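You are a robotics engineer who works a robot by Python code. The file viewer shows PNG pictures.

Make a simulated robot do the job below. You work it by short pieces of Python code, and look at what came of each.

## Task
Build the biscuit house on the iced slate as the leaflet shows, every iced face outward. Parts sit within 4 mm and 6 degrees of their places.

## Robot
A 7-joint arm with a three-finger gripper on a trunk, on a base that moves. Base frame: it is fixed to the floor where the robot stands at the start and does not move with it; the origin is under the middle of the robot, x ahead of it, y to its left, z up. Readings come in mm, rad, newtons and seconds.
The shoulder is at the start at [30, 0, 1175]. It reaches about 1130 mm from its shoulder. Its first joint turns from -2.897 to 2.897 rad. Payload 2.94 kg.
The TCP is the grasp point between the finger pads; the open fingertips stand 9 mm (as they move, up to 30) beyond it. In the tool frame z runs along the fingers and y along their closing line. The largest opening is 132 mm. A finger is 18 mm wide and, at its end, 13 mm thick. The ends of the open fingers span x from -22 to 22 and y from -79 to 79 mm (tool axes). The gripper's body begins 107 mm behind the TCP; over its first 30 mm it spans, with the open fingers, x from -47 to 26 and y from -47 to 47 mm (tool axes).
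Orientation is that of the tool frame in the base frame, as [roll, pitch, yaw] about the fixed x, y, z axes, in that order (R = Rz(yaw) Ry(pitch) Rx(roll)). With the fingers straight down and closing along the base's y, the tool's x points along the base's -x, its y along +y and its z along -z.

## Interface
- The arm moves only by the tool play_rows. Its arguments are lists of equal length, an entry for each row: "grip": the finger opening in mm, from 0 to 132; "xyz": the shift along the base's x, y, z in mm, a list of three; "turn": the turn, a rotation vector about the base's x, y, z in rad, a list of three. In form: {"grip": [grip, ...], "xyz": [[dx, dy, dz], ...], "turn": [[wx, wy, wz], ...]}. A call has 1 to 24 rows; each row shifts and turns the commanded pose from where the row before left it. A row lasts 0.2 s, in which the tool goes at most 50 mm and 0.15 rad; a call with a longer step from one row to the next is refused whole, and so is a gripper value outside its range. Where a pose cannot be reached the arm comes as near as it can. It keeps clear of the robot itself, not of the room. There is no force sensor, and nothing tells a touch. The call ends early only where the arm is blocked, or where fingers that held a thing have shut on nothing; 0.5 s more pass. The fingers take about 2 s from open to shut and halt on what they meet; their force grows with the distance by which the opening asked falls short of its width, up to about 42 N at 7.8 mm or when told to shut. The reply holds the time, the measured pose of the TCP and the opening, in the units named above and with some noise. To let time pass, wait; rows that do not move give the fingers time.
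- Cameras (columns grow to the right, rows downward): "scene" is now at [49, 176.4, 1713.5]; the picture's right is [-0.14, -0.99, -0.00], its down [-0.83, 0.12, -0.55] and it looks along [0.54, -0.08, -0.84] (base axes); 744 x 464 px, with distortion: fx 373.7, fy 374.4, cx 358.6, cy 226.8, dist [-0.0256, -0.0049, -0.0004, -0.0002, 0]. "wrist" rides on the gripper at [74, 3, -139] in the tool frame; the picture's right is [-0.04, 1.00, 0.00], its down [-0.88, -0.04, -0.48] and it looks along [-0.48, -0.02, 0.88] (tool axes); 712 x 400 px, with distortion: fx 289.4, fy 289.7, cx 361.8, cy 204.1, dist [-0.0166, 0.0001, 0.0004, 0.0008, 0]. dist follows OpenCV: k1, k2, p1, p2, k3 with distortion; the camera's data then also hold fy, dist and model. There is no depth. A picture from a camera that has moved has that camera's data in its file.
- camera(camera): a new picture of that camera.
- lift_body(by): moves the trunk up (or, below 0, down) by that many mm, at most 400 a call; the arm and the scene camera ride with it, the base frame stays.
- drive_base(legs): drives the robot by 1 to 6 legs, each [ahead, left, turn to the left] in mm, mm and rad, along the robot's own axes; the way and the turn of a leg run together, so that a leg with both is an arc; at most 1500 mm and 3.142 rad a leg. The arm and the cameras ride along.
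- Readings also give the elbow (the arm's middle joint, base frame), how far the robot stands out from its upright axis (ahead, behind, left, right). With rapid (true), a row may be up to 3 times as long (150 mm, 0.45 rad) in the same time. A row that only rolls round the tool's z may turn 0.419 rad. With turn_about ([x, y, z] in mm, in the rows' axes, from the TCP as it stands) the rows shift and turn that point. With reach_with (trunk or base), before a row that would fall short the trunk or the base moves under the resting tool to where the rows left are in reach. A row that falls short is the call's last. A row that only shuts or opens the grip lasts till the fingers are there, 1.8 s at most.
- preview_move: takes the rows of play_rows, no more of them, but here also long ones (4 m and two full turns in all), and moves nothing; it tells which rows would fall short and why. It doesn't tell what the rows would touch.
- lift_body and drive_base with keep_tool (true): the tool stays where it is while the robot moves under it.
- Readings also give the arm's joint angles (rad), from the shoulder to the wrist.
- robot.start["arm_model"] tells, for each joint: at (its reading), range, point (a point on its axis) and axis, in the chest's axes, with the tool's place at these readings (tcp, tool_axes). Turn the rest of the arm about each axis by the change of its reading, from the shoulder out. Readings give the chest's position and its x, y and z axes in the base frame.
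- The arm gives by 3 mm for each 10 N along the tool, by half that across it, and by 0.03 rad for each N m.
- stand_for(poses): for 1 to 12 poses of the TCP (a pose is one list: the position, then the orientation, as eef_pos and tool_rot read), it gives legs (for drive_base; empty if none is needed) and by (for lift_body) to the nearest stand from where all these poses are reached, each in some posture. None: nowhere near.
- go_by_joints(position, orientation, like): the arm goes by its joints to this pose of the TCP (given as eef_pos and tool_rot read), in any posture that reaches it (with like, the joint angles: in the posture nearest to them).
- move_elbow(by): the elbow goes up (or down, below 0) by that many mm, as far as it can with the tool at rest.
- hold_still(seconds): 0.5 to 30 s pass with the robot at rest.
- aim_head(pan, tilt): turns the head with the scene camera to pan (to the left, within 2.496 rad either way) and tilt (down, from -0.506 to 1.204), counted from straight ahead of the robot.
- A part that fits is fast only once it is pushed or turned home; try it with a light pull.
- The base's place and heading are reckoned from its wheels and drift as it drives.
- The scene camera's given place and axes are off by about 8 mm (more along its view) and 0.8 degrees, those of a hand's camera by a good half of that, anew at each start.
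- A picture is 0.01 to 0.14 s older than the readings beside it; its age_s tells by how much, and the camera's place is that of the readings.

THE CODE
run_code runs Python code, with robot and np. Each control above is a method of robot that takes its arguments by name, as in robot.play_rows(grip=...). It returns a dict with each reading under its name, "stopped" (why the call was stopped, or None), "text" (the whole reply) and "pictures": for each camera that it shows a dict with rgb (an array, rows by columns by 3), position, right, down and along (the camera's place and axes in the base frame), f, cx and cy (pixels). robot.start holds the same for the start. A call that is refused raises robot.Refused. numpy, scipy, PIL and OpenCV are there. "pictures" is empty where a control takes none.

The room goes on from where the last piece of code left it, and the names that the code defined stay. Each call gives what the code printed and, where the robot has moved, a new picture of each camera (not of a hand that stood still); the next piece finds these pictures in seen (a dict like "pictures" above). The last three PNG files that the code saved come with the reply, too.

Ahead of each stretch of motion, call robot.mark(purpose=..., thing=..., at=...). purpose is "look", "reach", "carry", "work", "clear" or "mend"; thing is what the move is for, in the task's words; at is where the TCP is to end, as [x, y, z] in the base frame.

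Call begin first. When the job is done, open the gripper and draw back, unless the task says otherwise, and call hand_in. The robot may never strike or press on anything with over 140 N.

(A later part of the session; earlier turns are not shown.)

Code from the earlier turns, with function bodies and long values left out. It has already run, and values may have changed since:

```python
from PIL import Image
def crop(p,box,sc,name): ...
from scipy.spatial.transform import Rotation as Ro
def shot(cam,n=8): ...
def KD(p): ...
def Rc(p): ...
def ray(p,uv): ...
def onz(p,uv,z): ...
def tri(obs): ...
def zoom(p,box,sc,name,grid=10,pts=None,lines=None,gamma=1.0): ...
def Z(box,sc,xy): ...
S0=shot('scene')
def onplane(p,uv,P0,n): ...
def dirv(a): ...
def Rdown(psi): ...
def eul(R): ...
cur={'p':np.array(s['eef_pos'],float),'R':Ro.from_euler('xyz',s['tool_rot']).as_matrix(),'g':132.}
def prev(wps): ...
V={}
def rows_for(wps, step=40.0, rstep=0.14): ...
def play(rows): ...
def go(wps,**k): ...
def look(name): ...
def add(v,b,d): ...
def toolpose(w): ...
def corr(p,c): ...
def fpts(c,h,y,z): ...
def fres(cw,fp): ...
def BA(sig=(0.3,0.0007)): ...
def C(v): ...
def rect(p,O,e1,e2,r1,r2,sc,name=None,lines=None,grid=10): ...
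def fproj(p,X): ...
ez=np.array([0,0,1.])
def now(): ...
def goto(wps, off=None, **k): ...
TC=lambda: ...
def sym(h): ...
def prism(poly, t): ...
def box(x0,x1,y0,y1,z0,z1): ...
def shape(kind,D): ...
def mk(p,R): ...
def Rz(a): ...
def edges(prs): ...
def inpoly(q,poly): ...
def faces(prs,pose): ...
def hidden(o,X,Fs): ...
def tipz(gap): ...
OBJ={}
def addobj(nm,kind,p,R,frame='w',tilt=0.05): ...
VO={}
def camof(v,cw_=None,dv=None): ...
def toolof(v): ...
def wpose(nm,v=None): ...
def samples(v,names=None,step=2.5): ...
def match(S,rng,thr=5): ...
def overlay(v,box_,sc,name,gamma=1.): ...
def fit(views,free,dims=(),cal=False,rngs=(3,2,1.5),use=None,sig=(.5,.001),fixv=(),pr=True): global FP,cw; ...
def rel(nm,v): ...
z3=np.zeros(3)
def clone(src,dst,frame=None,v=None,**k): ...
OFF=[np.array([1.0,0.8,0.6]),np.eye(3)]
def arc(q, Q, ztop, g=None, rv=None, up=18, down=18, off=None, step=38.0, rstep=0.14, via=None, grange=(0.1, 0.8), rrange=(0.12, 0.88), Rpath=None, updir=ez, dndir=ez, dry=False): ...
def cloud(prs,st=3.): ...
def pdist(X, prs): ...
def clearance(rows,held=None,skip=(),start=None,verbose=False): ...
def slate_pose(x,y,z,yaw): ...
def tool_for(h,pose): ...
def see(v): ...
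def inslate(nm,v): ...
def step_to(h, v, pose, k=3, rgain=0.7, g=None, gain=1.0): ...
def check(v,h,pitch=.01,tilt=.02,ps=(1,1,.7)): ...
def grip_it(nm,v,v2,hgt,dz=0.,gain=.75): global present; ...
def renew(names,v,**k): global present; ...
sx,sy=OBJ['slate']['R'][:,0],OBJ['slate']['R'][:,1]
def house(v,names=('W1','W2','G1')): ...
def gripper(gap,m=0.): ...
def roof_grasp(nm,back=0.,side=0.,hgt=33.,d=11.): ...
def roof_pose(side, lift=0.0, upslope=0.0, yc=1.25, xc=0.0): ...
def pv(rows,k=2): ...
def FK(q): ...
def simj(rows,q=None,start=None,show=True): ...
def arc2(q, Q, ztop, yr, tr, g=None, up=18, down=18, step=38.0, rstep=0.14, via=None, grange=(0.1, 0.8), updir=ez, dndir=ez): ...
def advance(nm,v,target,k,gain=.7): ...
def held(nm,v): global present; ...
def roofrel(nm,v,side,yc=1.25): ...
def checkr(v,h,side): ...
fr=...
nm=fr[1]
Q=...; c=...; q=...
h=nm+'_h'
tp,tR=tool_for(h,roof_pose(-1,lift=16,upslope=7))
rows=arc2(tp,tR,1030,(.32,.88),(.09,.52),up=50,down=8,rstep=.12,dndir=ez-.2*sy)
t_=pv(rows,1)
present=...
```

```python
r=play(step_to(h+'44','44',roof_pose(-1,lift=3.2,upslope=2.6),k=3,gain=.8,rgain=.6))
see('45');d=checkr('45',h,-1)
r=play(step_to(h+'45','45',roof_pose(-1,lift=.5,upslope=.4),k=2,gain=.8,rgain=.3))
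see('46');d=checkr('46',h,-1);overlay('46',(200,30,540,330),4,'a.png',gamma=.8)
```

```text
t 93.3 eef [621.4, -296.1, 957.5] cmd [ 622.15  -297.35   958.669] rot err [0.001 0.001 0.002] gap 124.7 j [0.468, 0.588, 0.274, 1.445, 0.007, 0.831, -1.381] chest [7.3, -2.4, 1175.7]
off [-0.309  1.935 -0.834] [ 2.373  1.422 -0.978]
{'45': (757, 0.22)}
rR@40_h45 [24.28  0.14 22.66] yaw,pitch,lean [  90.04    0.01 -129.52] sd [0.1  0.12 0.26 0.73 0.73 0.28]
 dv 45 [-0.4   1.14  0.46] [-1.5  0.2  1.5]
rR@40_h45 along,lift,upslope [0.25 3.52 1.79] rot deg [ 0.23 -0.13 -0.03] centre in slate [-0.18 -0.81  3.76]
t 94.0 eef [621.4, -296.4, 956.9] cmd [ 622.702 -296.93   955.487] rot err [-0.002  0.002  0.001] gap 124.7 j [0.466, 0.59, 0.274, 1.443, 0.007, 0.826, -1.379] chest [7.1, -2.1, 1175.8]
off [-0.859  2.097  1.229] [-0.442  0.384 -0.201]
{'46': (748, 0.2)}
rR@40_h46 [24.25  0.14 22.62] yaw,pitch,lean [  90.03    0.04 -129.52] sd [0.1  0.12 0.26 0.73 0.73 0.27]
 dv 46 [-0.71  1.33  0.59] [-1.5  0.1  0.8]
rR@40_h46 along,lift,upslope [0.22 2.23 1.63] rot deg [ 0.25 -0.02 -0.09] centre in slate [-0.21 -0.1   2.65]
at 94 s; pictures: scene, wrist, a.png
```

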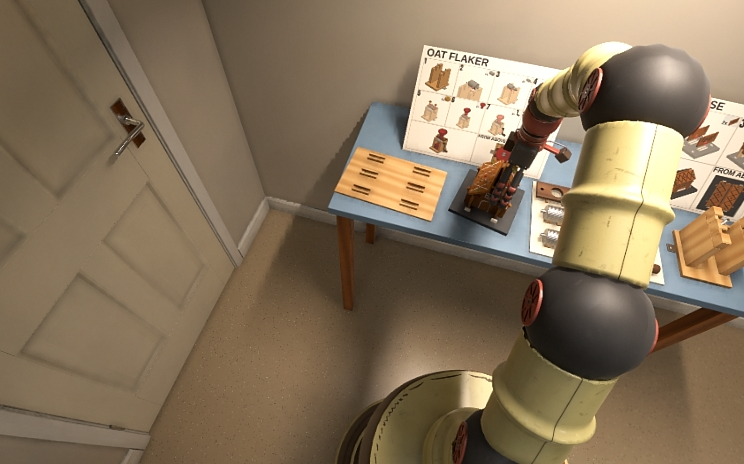

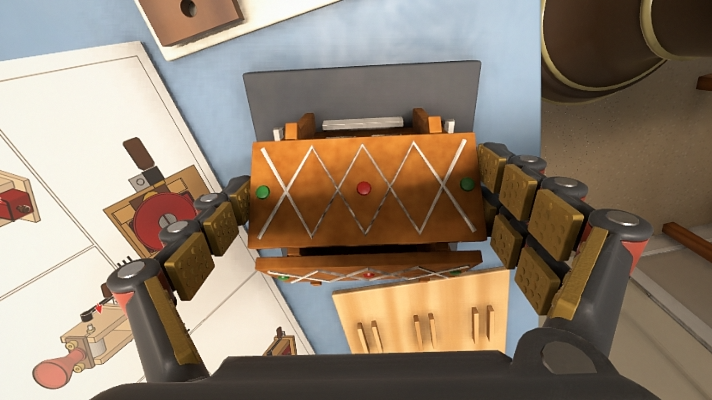

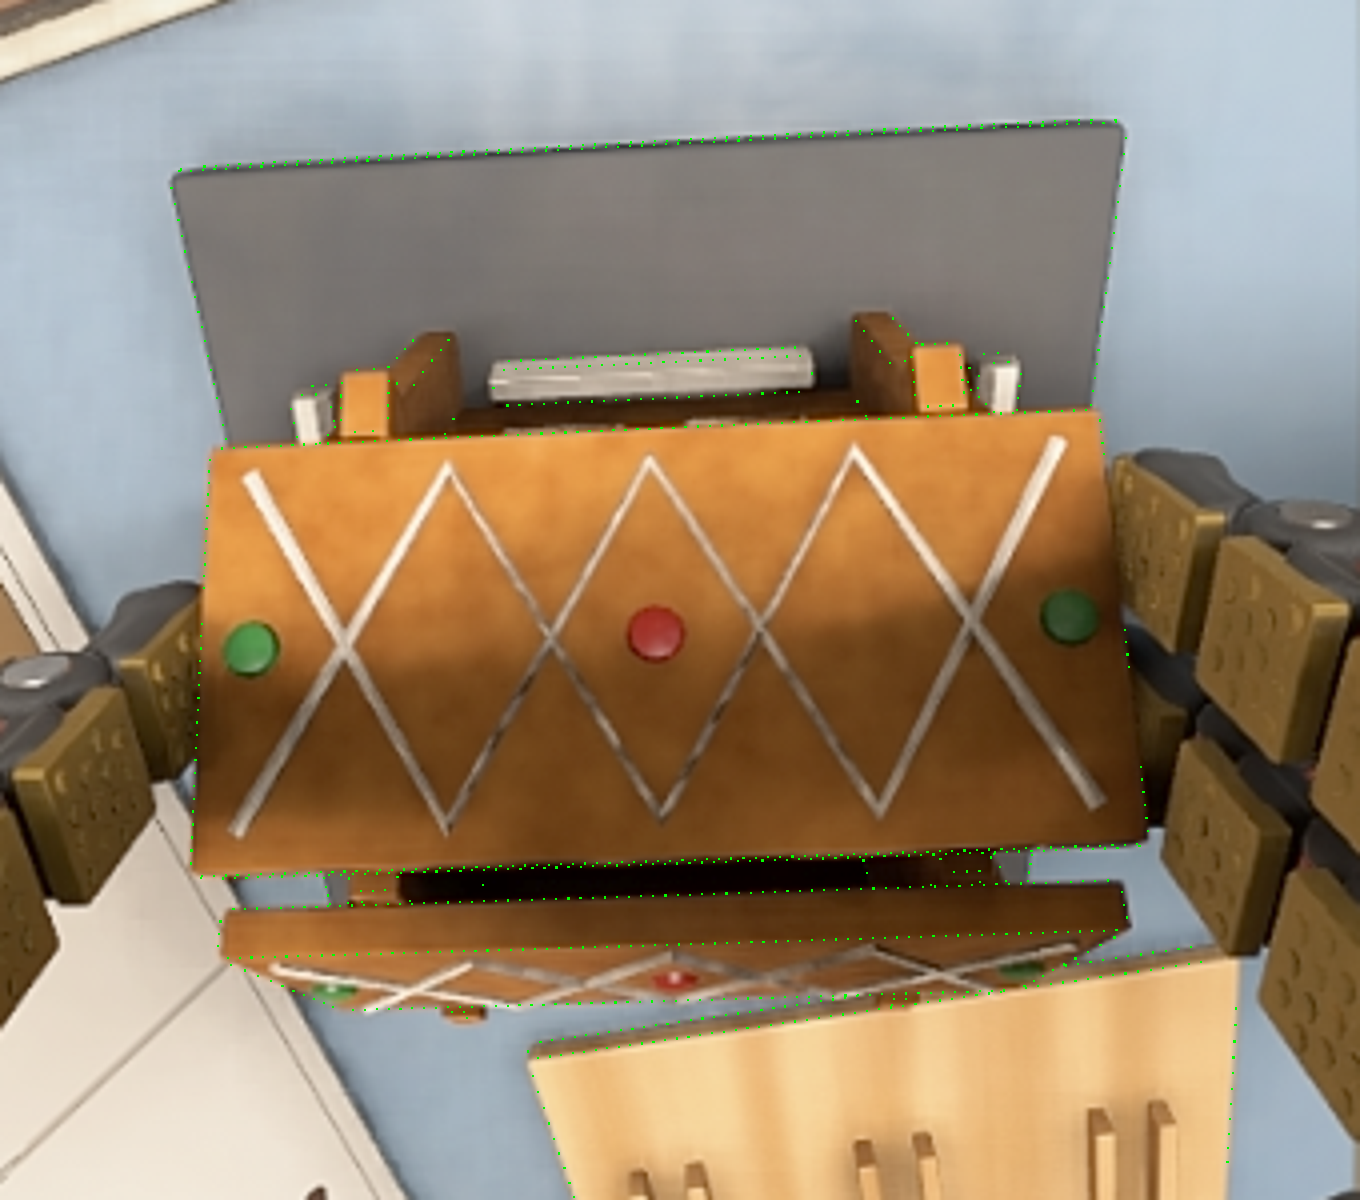

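```python
robot.mark(purpose='clear',thing='second roof panel',at=(cur['p']+[0,0,1]).tolist())
r=play([(132,z3,z3)])
present.remove(h);addobj('R2','r',*roof_pose(-1,lift=1.3,upslope=1.),tilt=.02);present.append('R2');OBJ['R2']['ps']=[2,2,2]
see('47');fit(['47'],['R2'],sig=(1,.002));roofrel('R2','47',-1);overlay('47',(200,30,540,330),4,'a.png',gamma=.8)
q,Q=rel('R2','47');print(q+Q@[0,0,33])
```

```text
t 94.8 eef [621.7, -295.4, 955.0] cmd [ 622.702 -296.93   955.487] rot err [-0.001  0.003  0.001] gap 132.0 j [0.468, 0.59, 0.276, 1.443, 0.007, 0.827, -1.381] chest [7.0, -2.4, 1175.7]
off [-0.167  2.627  0.351] [ 1.228  1.896 -0.239]
{'47': (789, 0.21)}
R2 [ 608.22 -312.56  933.4 ] yaw,pitch,lean [142.07  -0.2   50.02] sd [0.13 0.12 0.24 0.63 0.63 0.27]
 dv 47 [-0.53  0.05 -0.3 ] [-2.3  0.   1.1]
R2 along,lift,upslope [0.73 1.38 1.69] rot deg [ 0.02 -0.12  0.16] centre in slate [-0.67  0.41  2.13]
[-2.53   0.511  1.378]
at 95 s; pictures: scene, wrist, a.png
```

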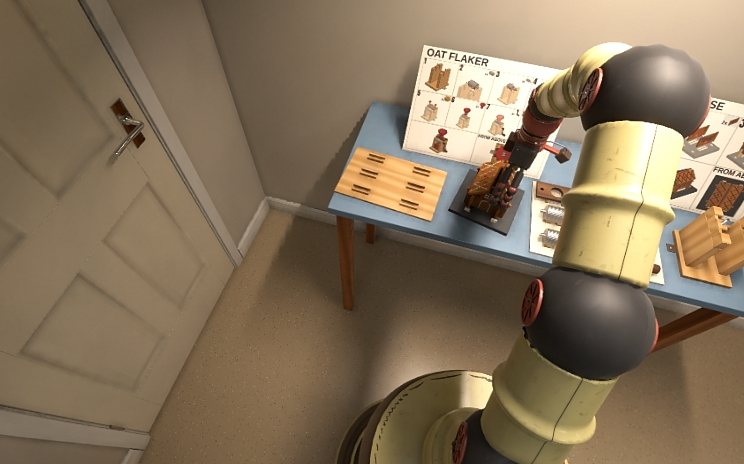

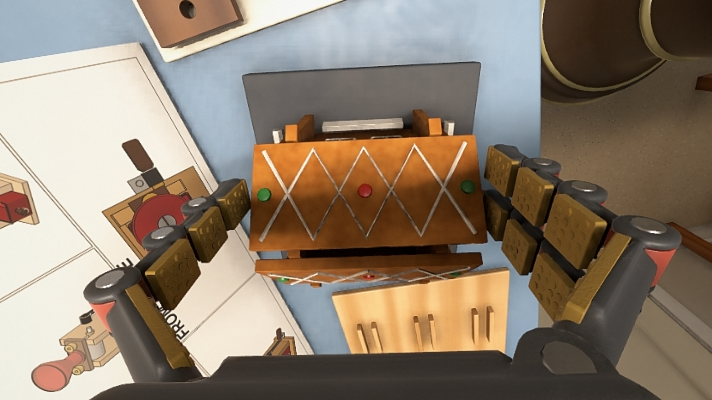

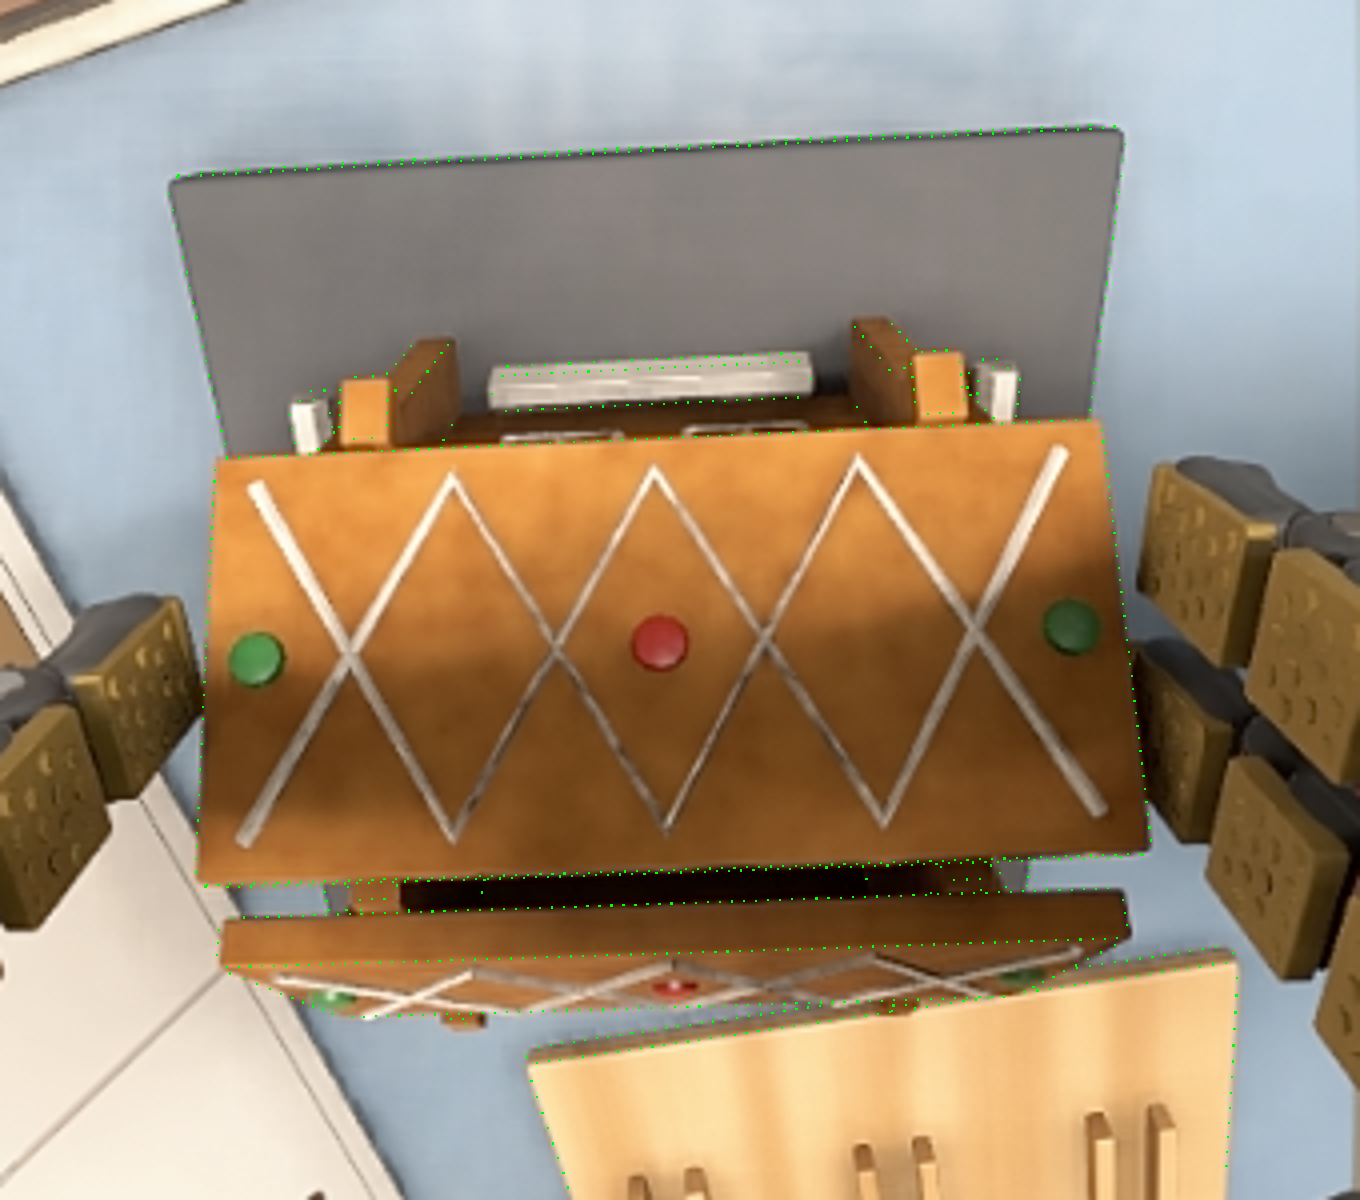

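```python
print(present)
for v in('40','41','42','43'): VO[v]=[x if not x.startswith('R1') else 'R1' for x in VO[v]]
parts=[x for x in present if x[0] in 'WGR']
for x in parts: OBJ[x].update(p0=OBJ[x]['p'].copy(),ps=[3,3,3],tilt=.03)
views=['31','32','36','39','40','42','44','47']
fit(views,parts+['slate','rack'],dims=['rl','rh','ga','gn','ge','gf','wh'],rngs=(2.5,1.5,1.5),sig=(.8,.0015),use=['slate','rack'])
def report():
    for x in parts:
        k=x[:2];o=OBJ[x]
        P_,Q_={'W1':slate_pose(0,38,0,0),'W2':slate_pose(0,-38,0,180),'G1':slate_pose(40,0,0,-90),'G2':slate_pose(-40,0,0,90),'R1':roof_pose(1,yc=0),'R2':roof_pose(-1,yc=0)}[k]
        c=[0,0,45 if k[0]=='G' else 30];d=OBJ['slate']['R'].T@(o['p']+o['R']@c-P_-Q_@c)
        print(k,d.round(2),'dist %.2f'%np.linalg.norm(d),'angle %.2f'%np.degrees(Ro.from_matrix(Q_.T@o['R']).magnitude()))
report();yc=np.mean([inslate(x,'47')[0][1] for x in parts if x[0]=='G']);roofrel('R1','47',1,yc);roofrel('R2','47',-1,yc)
overlay('40',(0,110,260,310),6,'a.png',gamma=.6)
zoom(V['47'],(265,110,465,150),7,'b.png',gamma=.7)
```

```text
['slate', 'rack', 'W1@31', 'W2@31', 'G1@31', 'G2@31', 'R1', 'R2']
{'31': (838, 0.13), '32': (475, 0.27), '36': (404, 0.19), '39': (600, 0.16), '40': (841, 0.29), '42': (758, 0.29), '44': (547, 0.2), '47': (830, 0.22)}
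W1@31 [ 662.78 -243.65  871.44] yaw,pitch,lean [-37.89   0.    -0.21] sd [0.31 0.34 0.31 0.22 0.17 0.19]
W2@31 [ 616.53 -303.17  871.48] yaw,pitch,lean [142.06   0.    -0.32] sd [0.32 0.32 0.31 0.24 0.19 0.12]
G1@31 [ 671.75 -298.01  871.79] yaw,pitch,lean [-128.09   -0.      0.24] sd [0.31 0.3  0.31 0.11 0.14 0.12]
G2@31 [ 607.81 -247.84  871.91] yaw,pitch,lean [52.16  0.    0.18] sd [0.3  0.3  0.3  0.12 0.15 0.11]
R1 [ 670.97 -233.19  932.42] yaw,pitch,lean [-37.99   0.04  49.86] sd [0.29 0.29 0.29 0.12 0.14 0.12]
R2 [ 608.52 -312.61  932.43] yaw,pitch,lean [142.05  -0.16  50.07] sd [0.31 0.31 0.41 0.69 0.71 0.29]
slate [ 639.48 -274.06  871.46] yaw,pitch,lean [-37.95  -0.     0.  ] sd [0.29 0.29 0.28 0.01 0.01 0.07]
rack [747.38 -17.77 865.48] yaw,pitch,lean [60.64 -0.   -0.  ] sd [0.31 0.31 0.29 0.01 0.01 0.09]
 dv 31 [-1.    0.34  0.11] [ 0.4  0.2 -0.7]
 dv 32 [ 0.11 -0.34 -0.36] [-0.7  2.6 -0.4]
 dv 36 [ 0.87  0.14 -0.69] [ 1.4 -1.  -1.4]
 dv 39 [-0.45  0.05 -0.83] [ 2.3 -1.  -0.8]
 dv 40 [ 0.69 -0.55 -1.55] [-2.   0.8  1.1]
 dv 42 [ 0.26 -0.37 -0.78] [-0.7 -0.2  1.5]
 dv 44 [-1.    0.17 -0.35] [1.9 0.2 0.8]
 dv 47 [-0.94 -0.62 -0.01] [ 0.5 -0.7  0.6]
{'rl': 62.35, 'rh': 59.13, 'ga': 98.44, 'gn': 48.6, 'ge': 8.84, 'gf': 9.55, 'wh': 60.83}
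W1 [-0.32  0.42 -0.02] dist 0.53 angle 0.21
W2 [-0.2   0.77  0.02] dist 0.79 angle 0.32
G1 [-0.01  0.96  0.32] dist 1.01 angle 0.28
G2 [-0.96  1.2   0.45] dist 1.60 angle 0.21
R1 [-0.31  0.78  0.67] dist 1.07 angle 0.15
R2 [-0.64  1.44  0.6 ] dist 1.69 angle 0.17
G1@31 in slate [40.18  0.95  0.32] [-90.14  -0.     0.24]
G2@31 in slate [-41.1    1.2    0.45] [90.11  0.    0.18]
R1 along,lift,upslope [-0.3   0.25  0.66] rot deg [-0.14 -0.01 -0.06] centre in slate [-0.31 -0.3   0.67]
R2 along,lift,upslope [0.7  0.27 0.66] rot deg [ 0.07 -0.1   0.12] centre in slate [-0.64  0.36  0.6 ]
at 95 s; pictures: a.png, b.png
```

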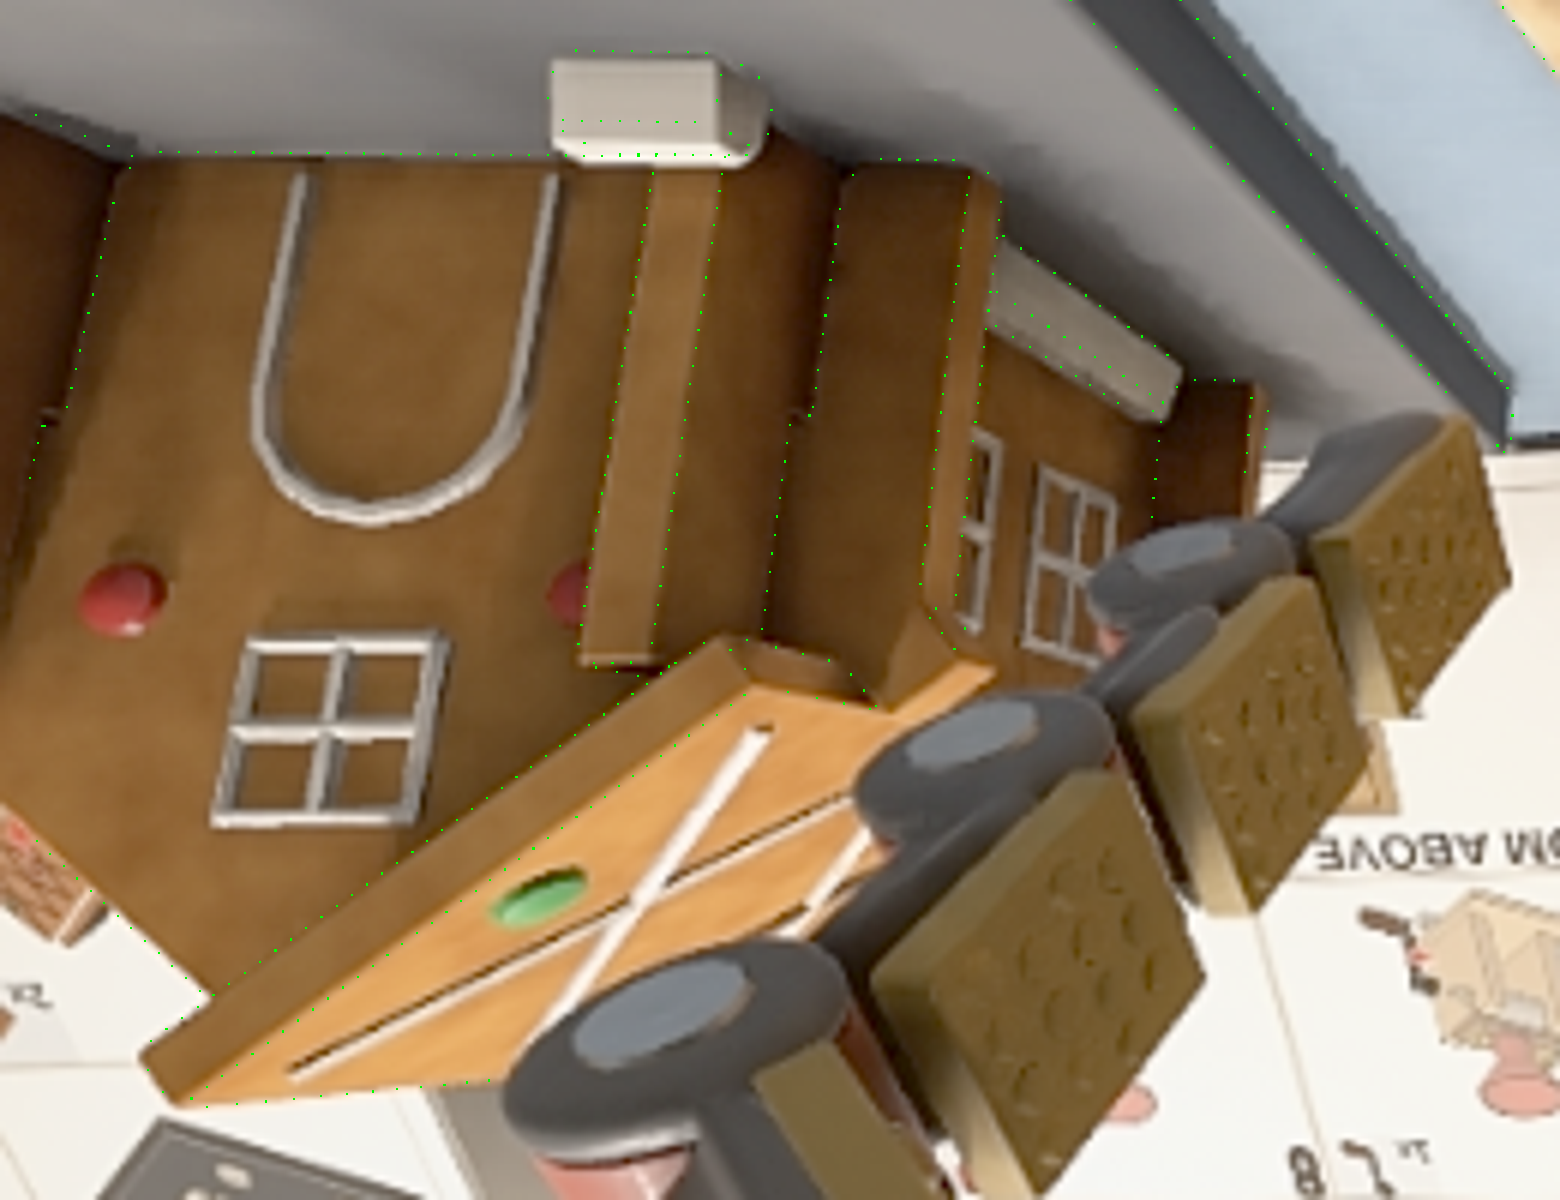

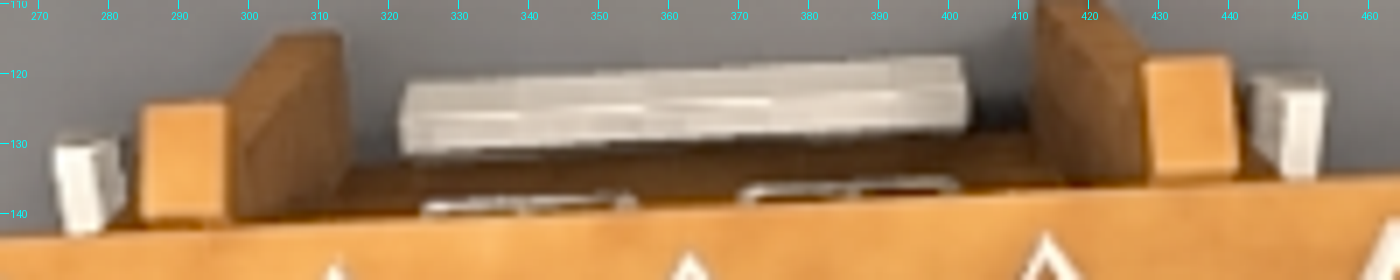

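```python
tp=np.array([560,-300,1090.])
robot.mark(purpose='clear',thing='biscuit house',at=tp.tolist())
rows=[(132,np.array(d_,float),z3) for d_ in([0,0,8],[0,0,14],[0,0,20],[-6,0,26],[-16,-1,26],[-20,-1,22],[-14,-1,13],[-6,0,5])];clearance(rows)
r=play(rows)
see('48');parts=renew(['W1','W2','G1','G2','R1','R2'],'48',ps=[1.5,1.5,1.5],tilt=.01);fit(['48'],parts,sig=(1,.002),pr=False);report()
zoom(V['48'],(160,110,440,340),5,'a.png',grid=0,gamma=.85)
a=Image.fromarray(S0['rgb']).crop((320,40,620,280));b_=Image.fromarray(V['s48']['rgb']).crop((320,40,620,280));im=Image.new('RGB',(600,240));im.paste(a,(0,0));im.paste(b_,(300,0));im.resize((1800,720),Image.BICUBIC).save('b.png')
```

```text
8 rows; clearances {('hand', 'W2@31'): (17.5, 0), ('hand', 'G1@31'): (23.0, 0), ('hand', 'G2@31'): (21.6, 0), ('hand', 'R1'): (9.2, 1), ('hand', 'R2'): (2.8, 0)}
t 96.9 eef [559.1, -300.2, 1090.8] cmd [ 560.702 -299.93  1089.487] rot err [0.    0.002 0.001] gap 132.0 j [0.52, 0.347, 0.23, 1.569, 0.007, 0.99, -1.433] chest [4.5, -2.3, 1175.8]
off [-1.648  1.741  0.057] [ 0.638  1.07  -0.326]
W1 [-0.52  0.54 -0.  ] dist 0.75 angle 0.96
W2 [-0.26  0.97  0.  ] dist 1.00 angle 0.30
G1 [-0.2   1.55  0.01] dist 1.56 angle 0.34
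G2 [-1.37  1.68  0.01] dist 2.17 angle 0.47
R1 [-0.67  1.36  0.65] dist 1.65 angle 0.19
R2 [-1.    1.87  0.79] dist 2.27 angle 0.20
at 97 s; pictures: scene, wrist, a.png, b.png
```

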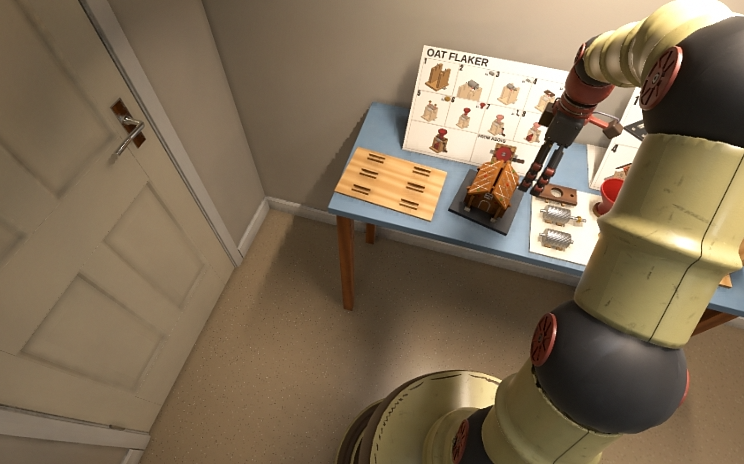

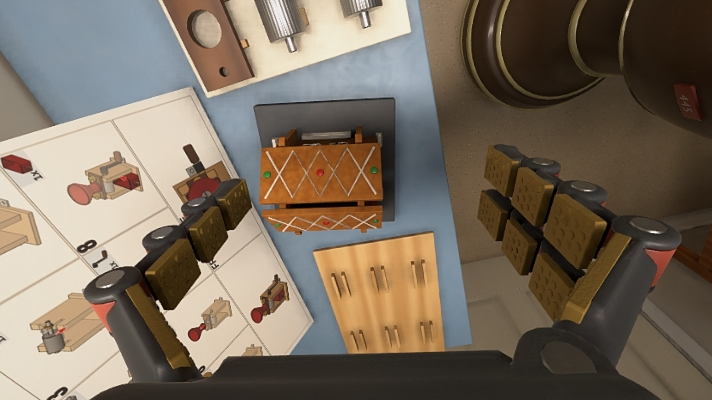

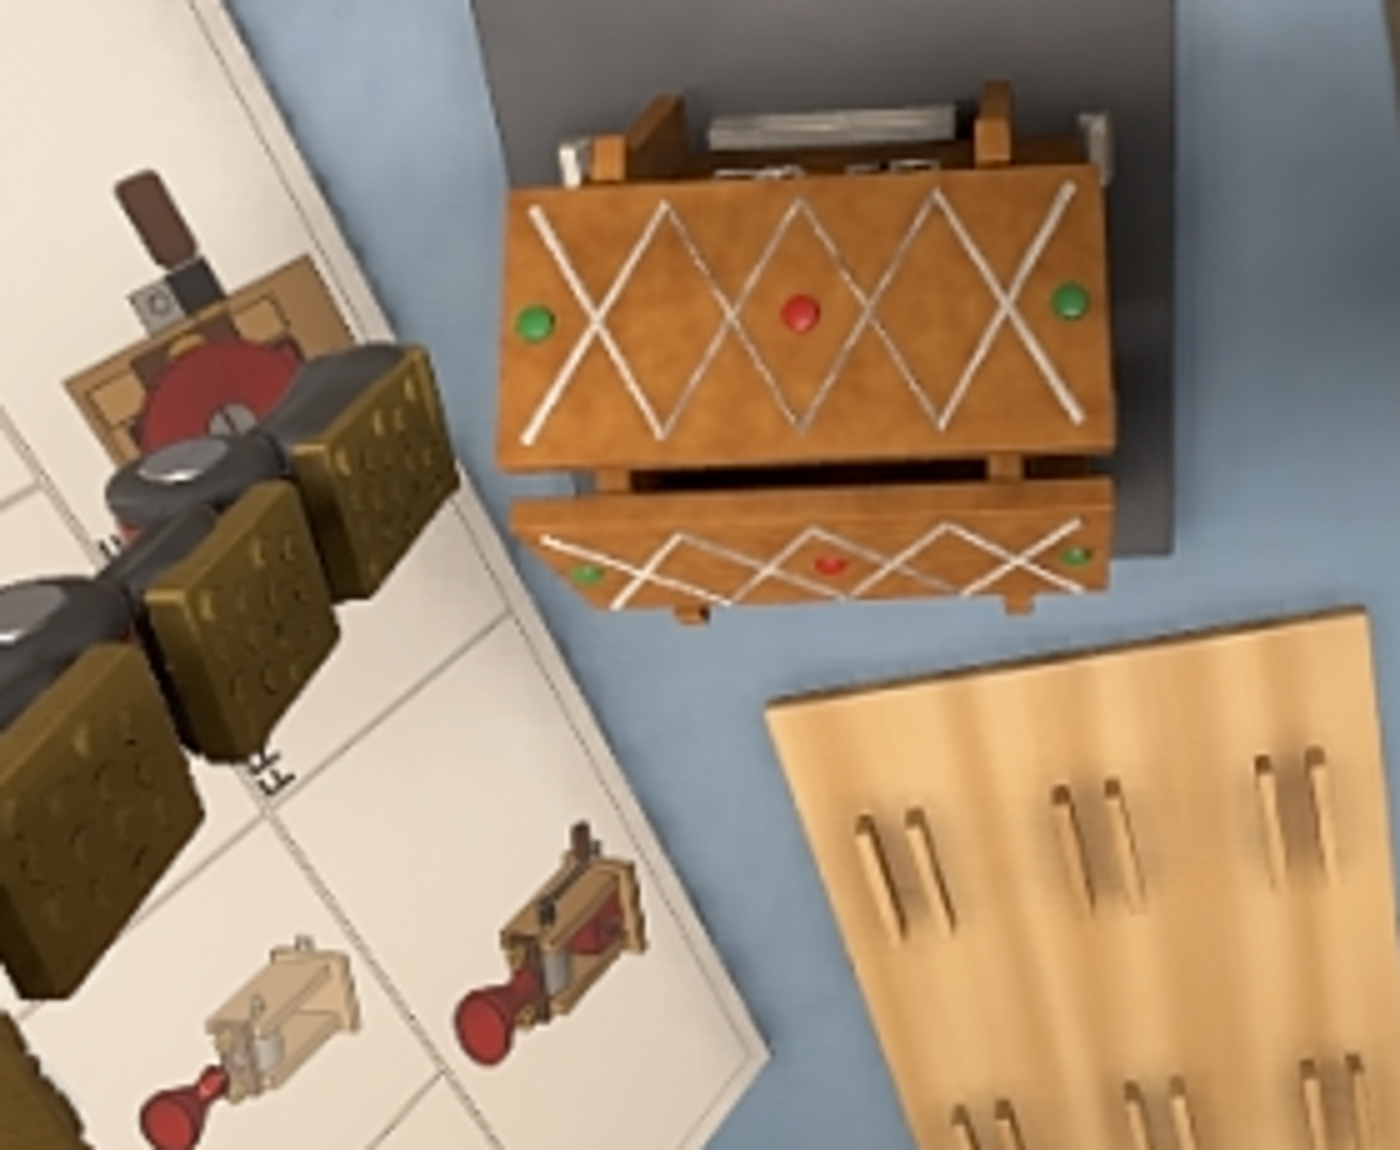

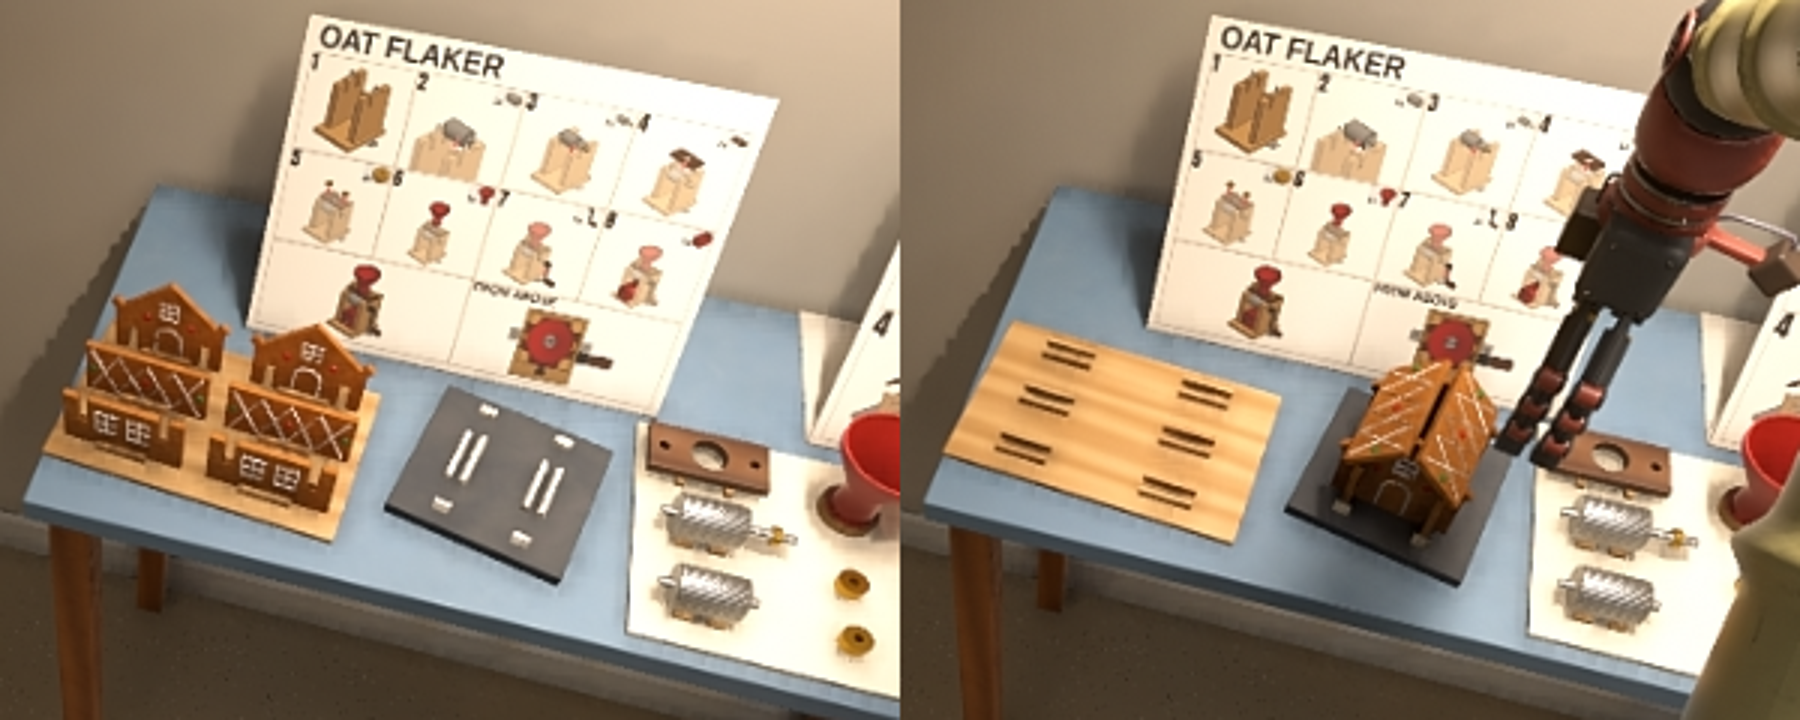

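Request:
hand_in()

```text
Handed in.
```

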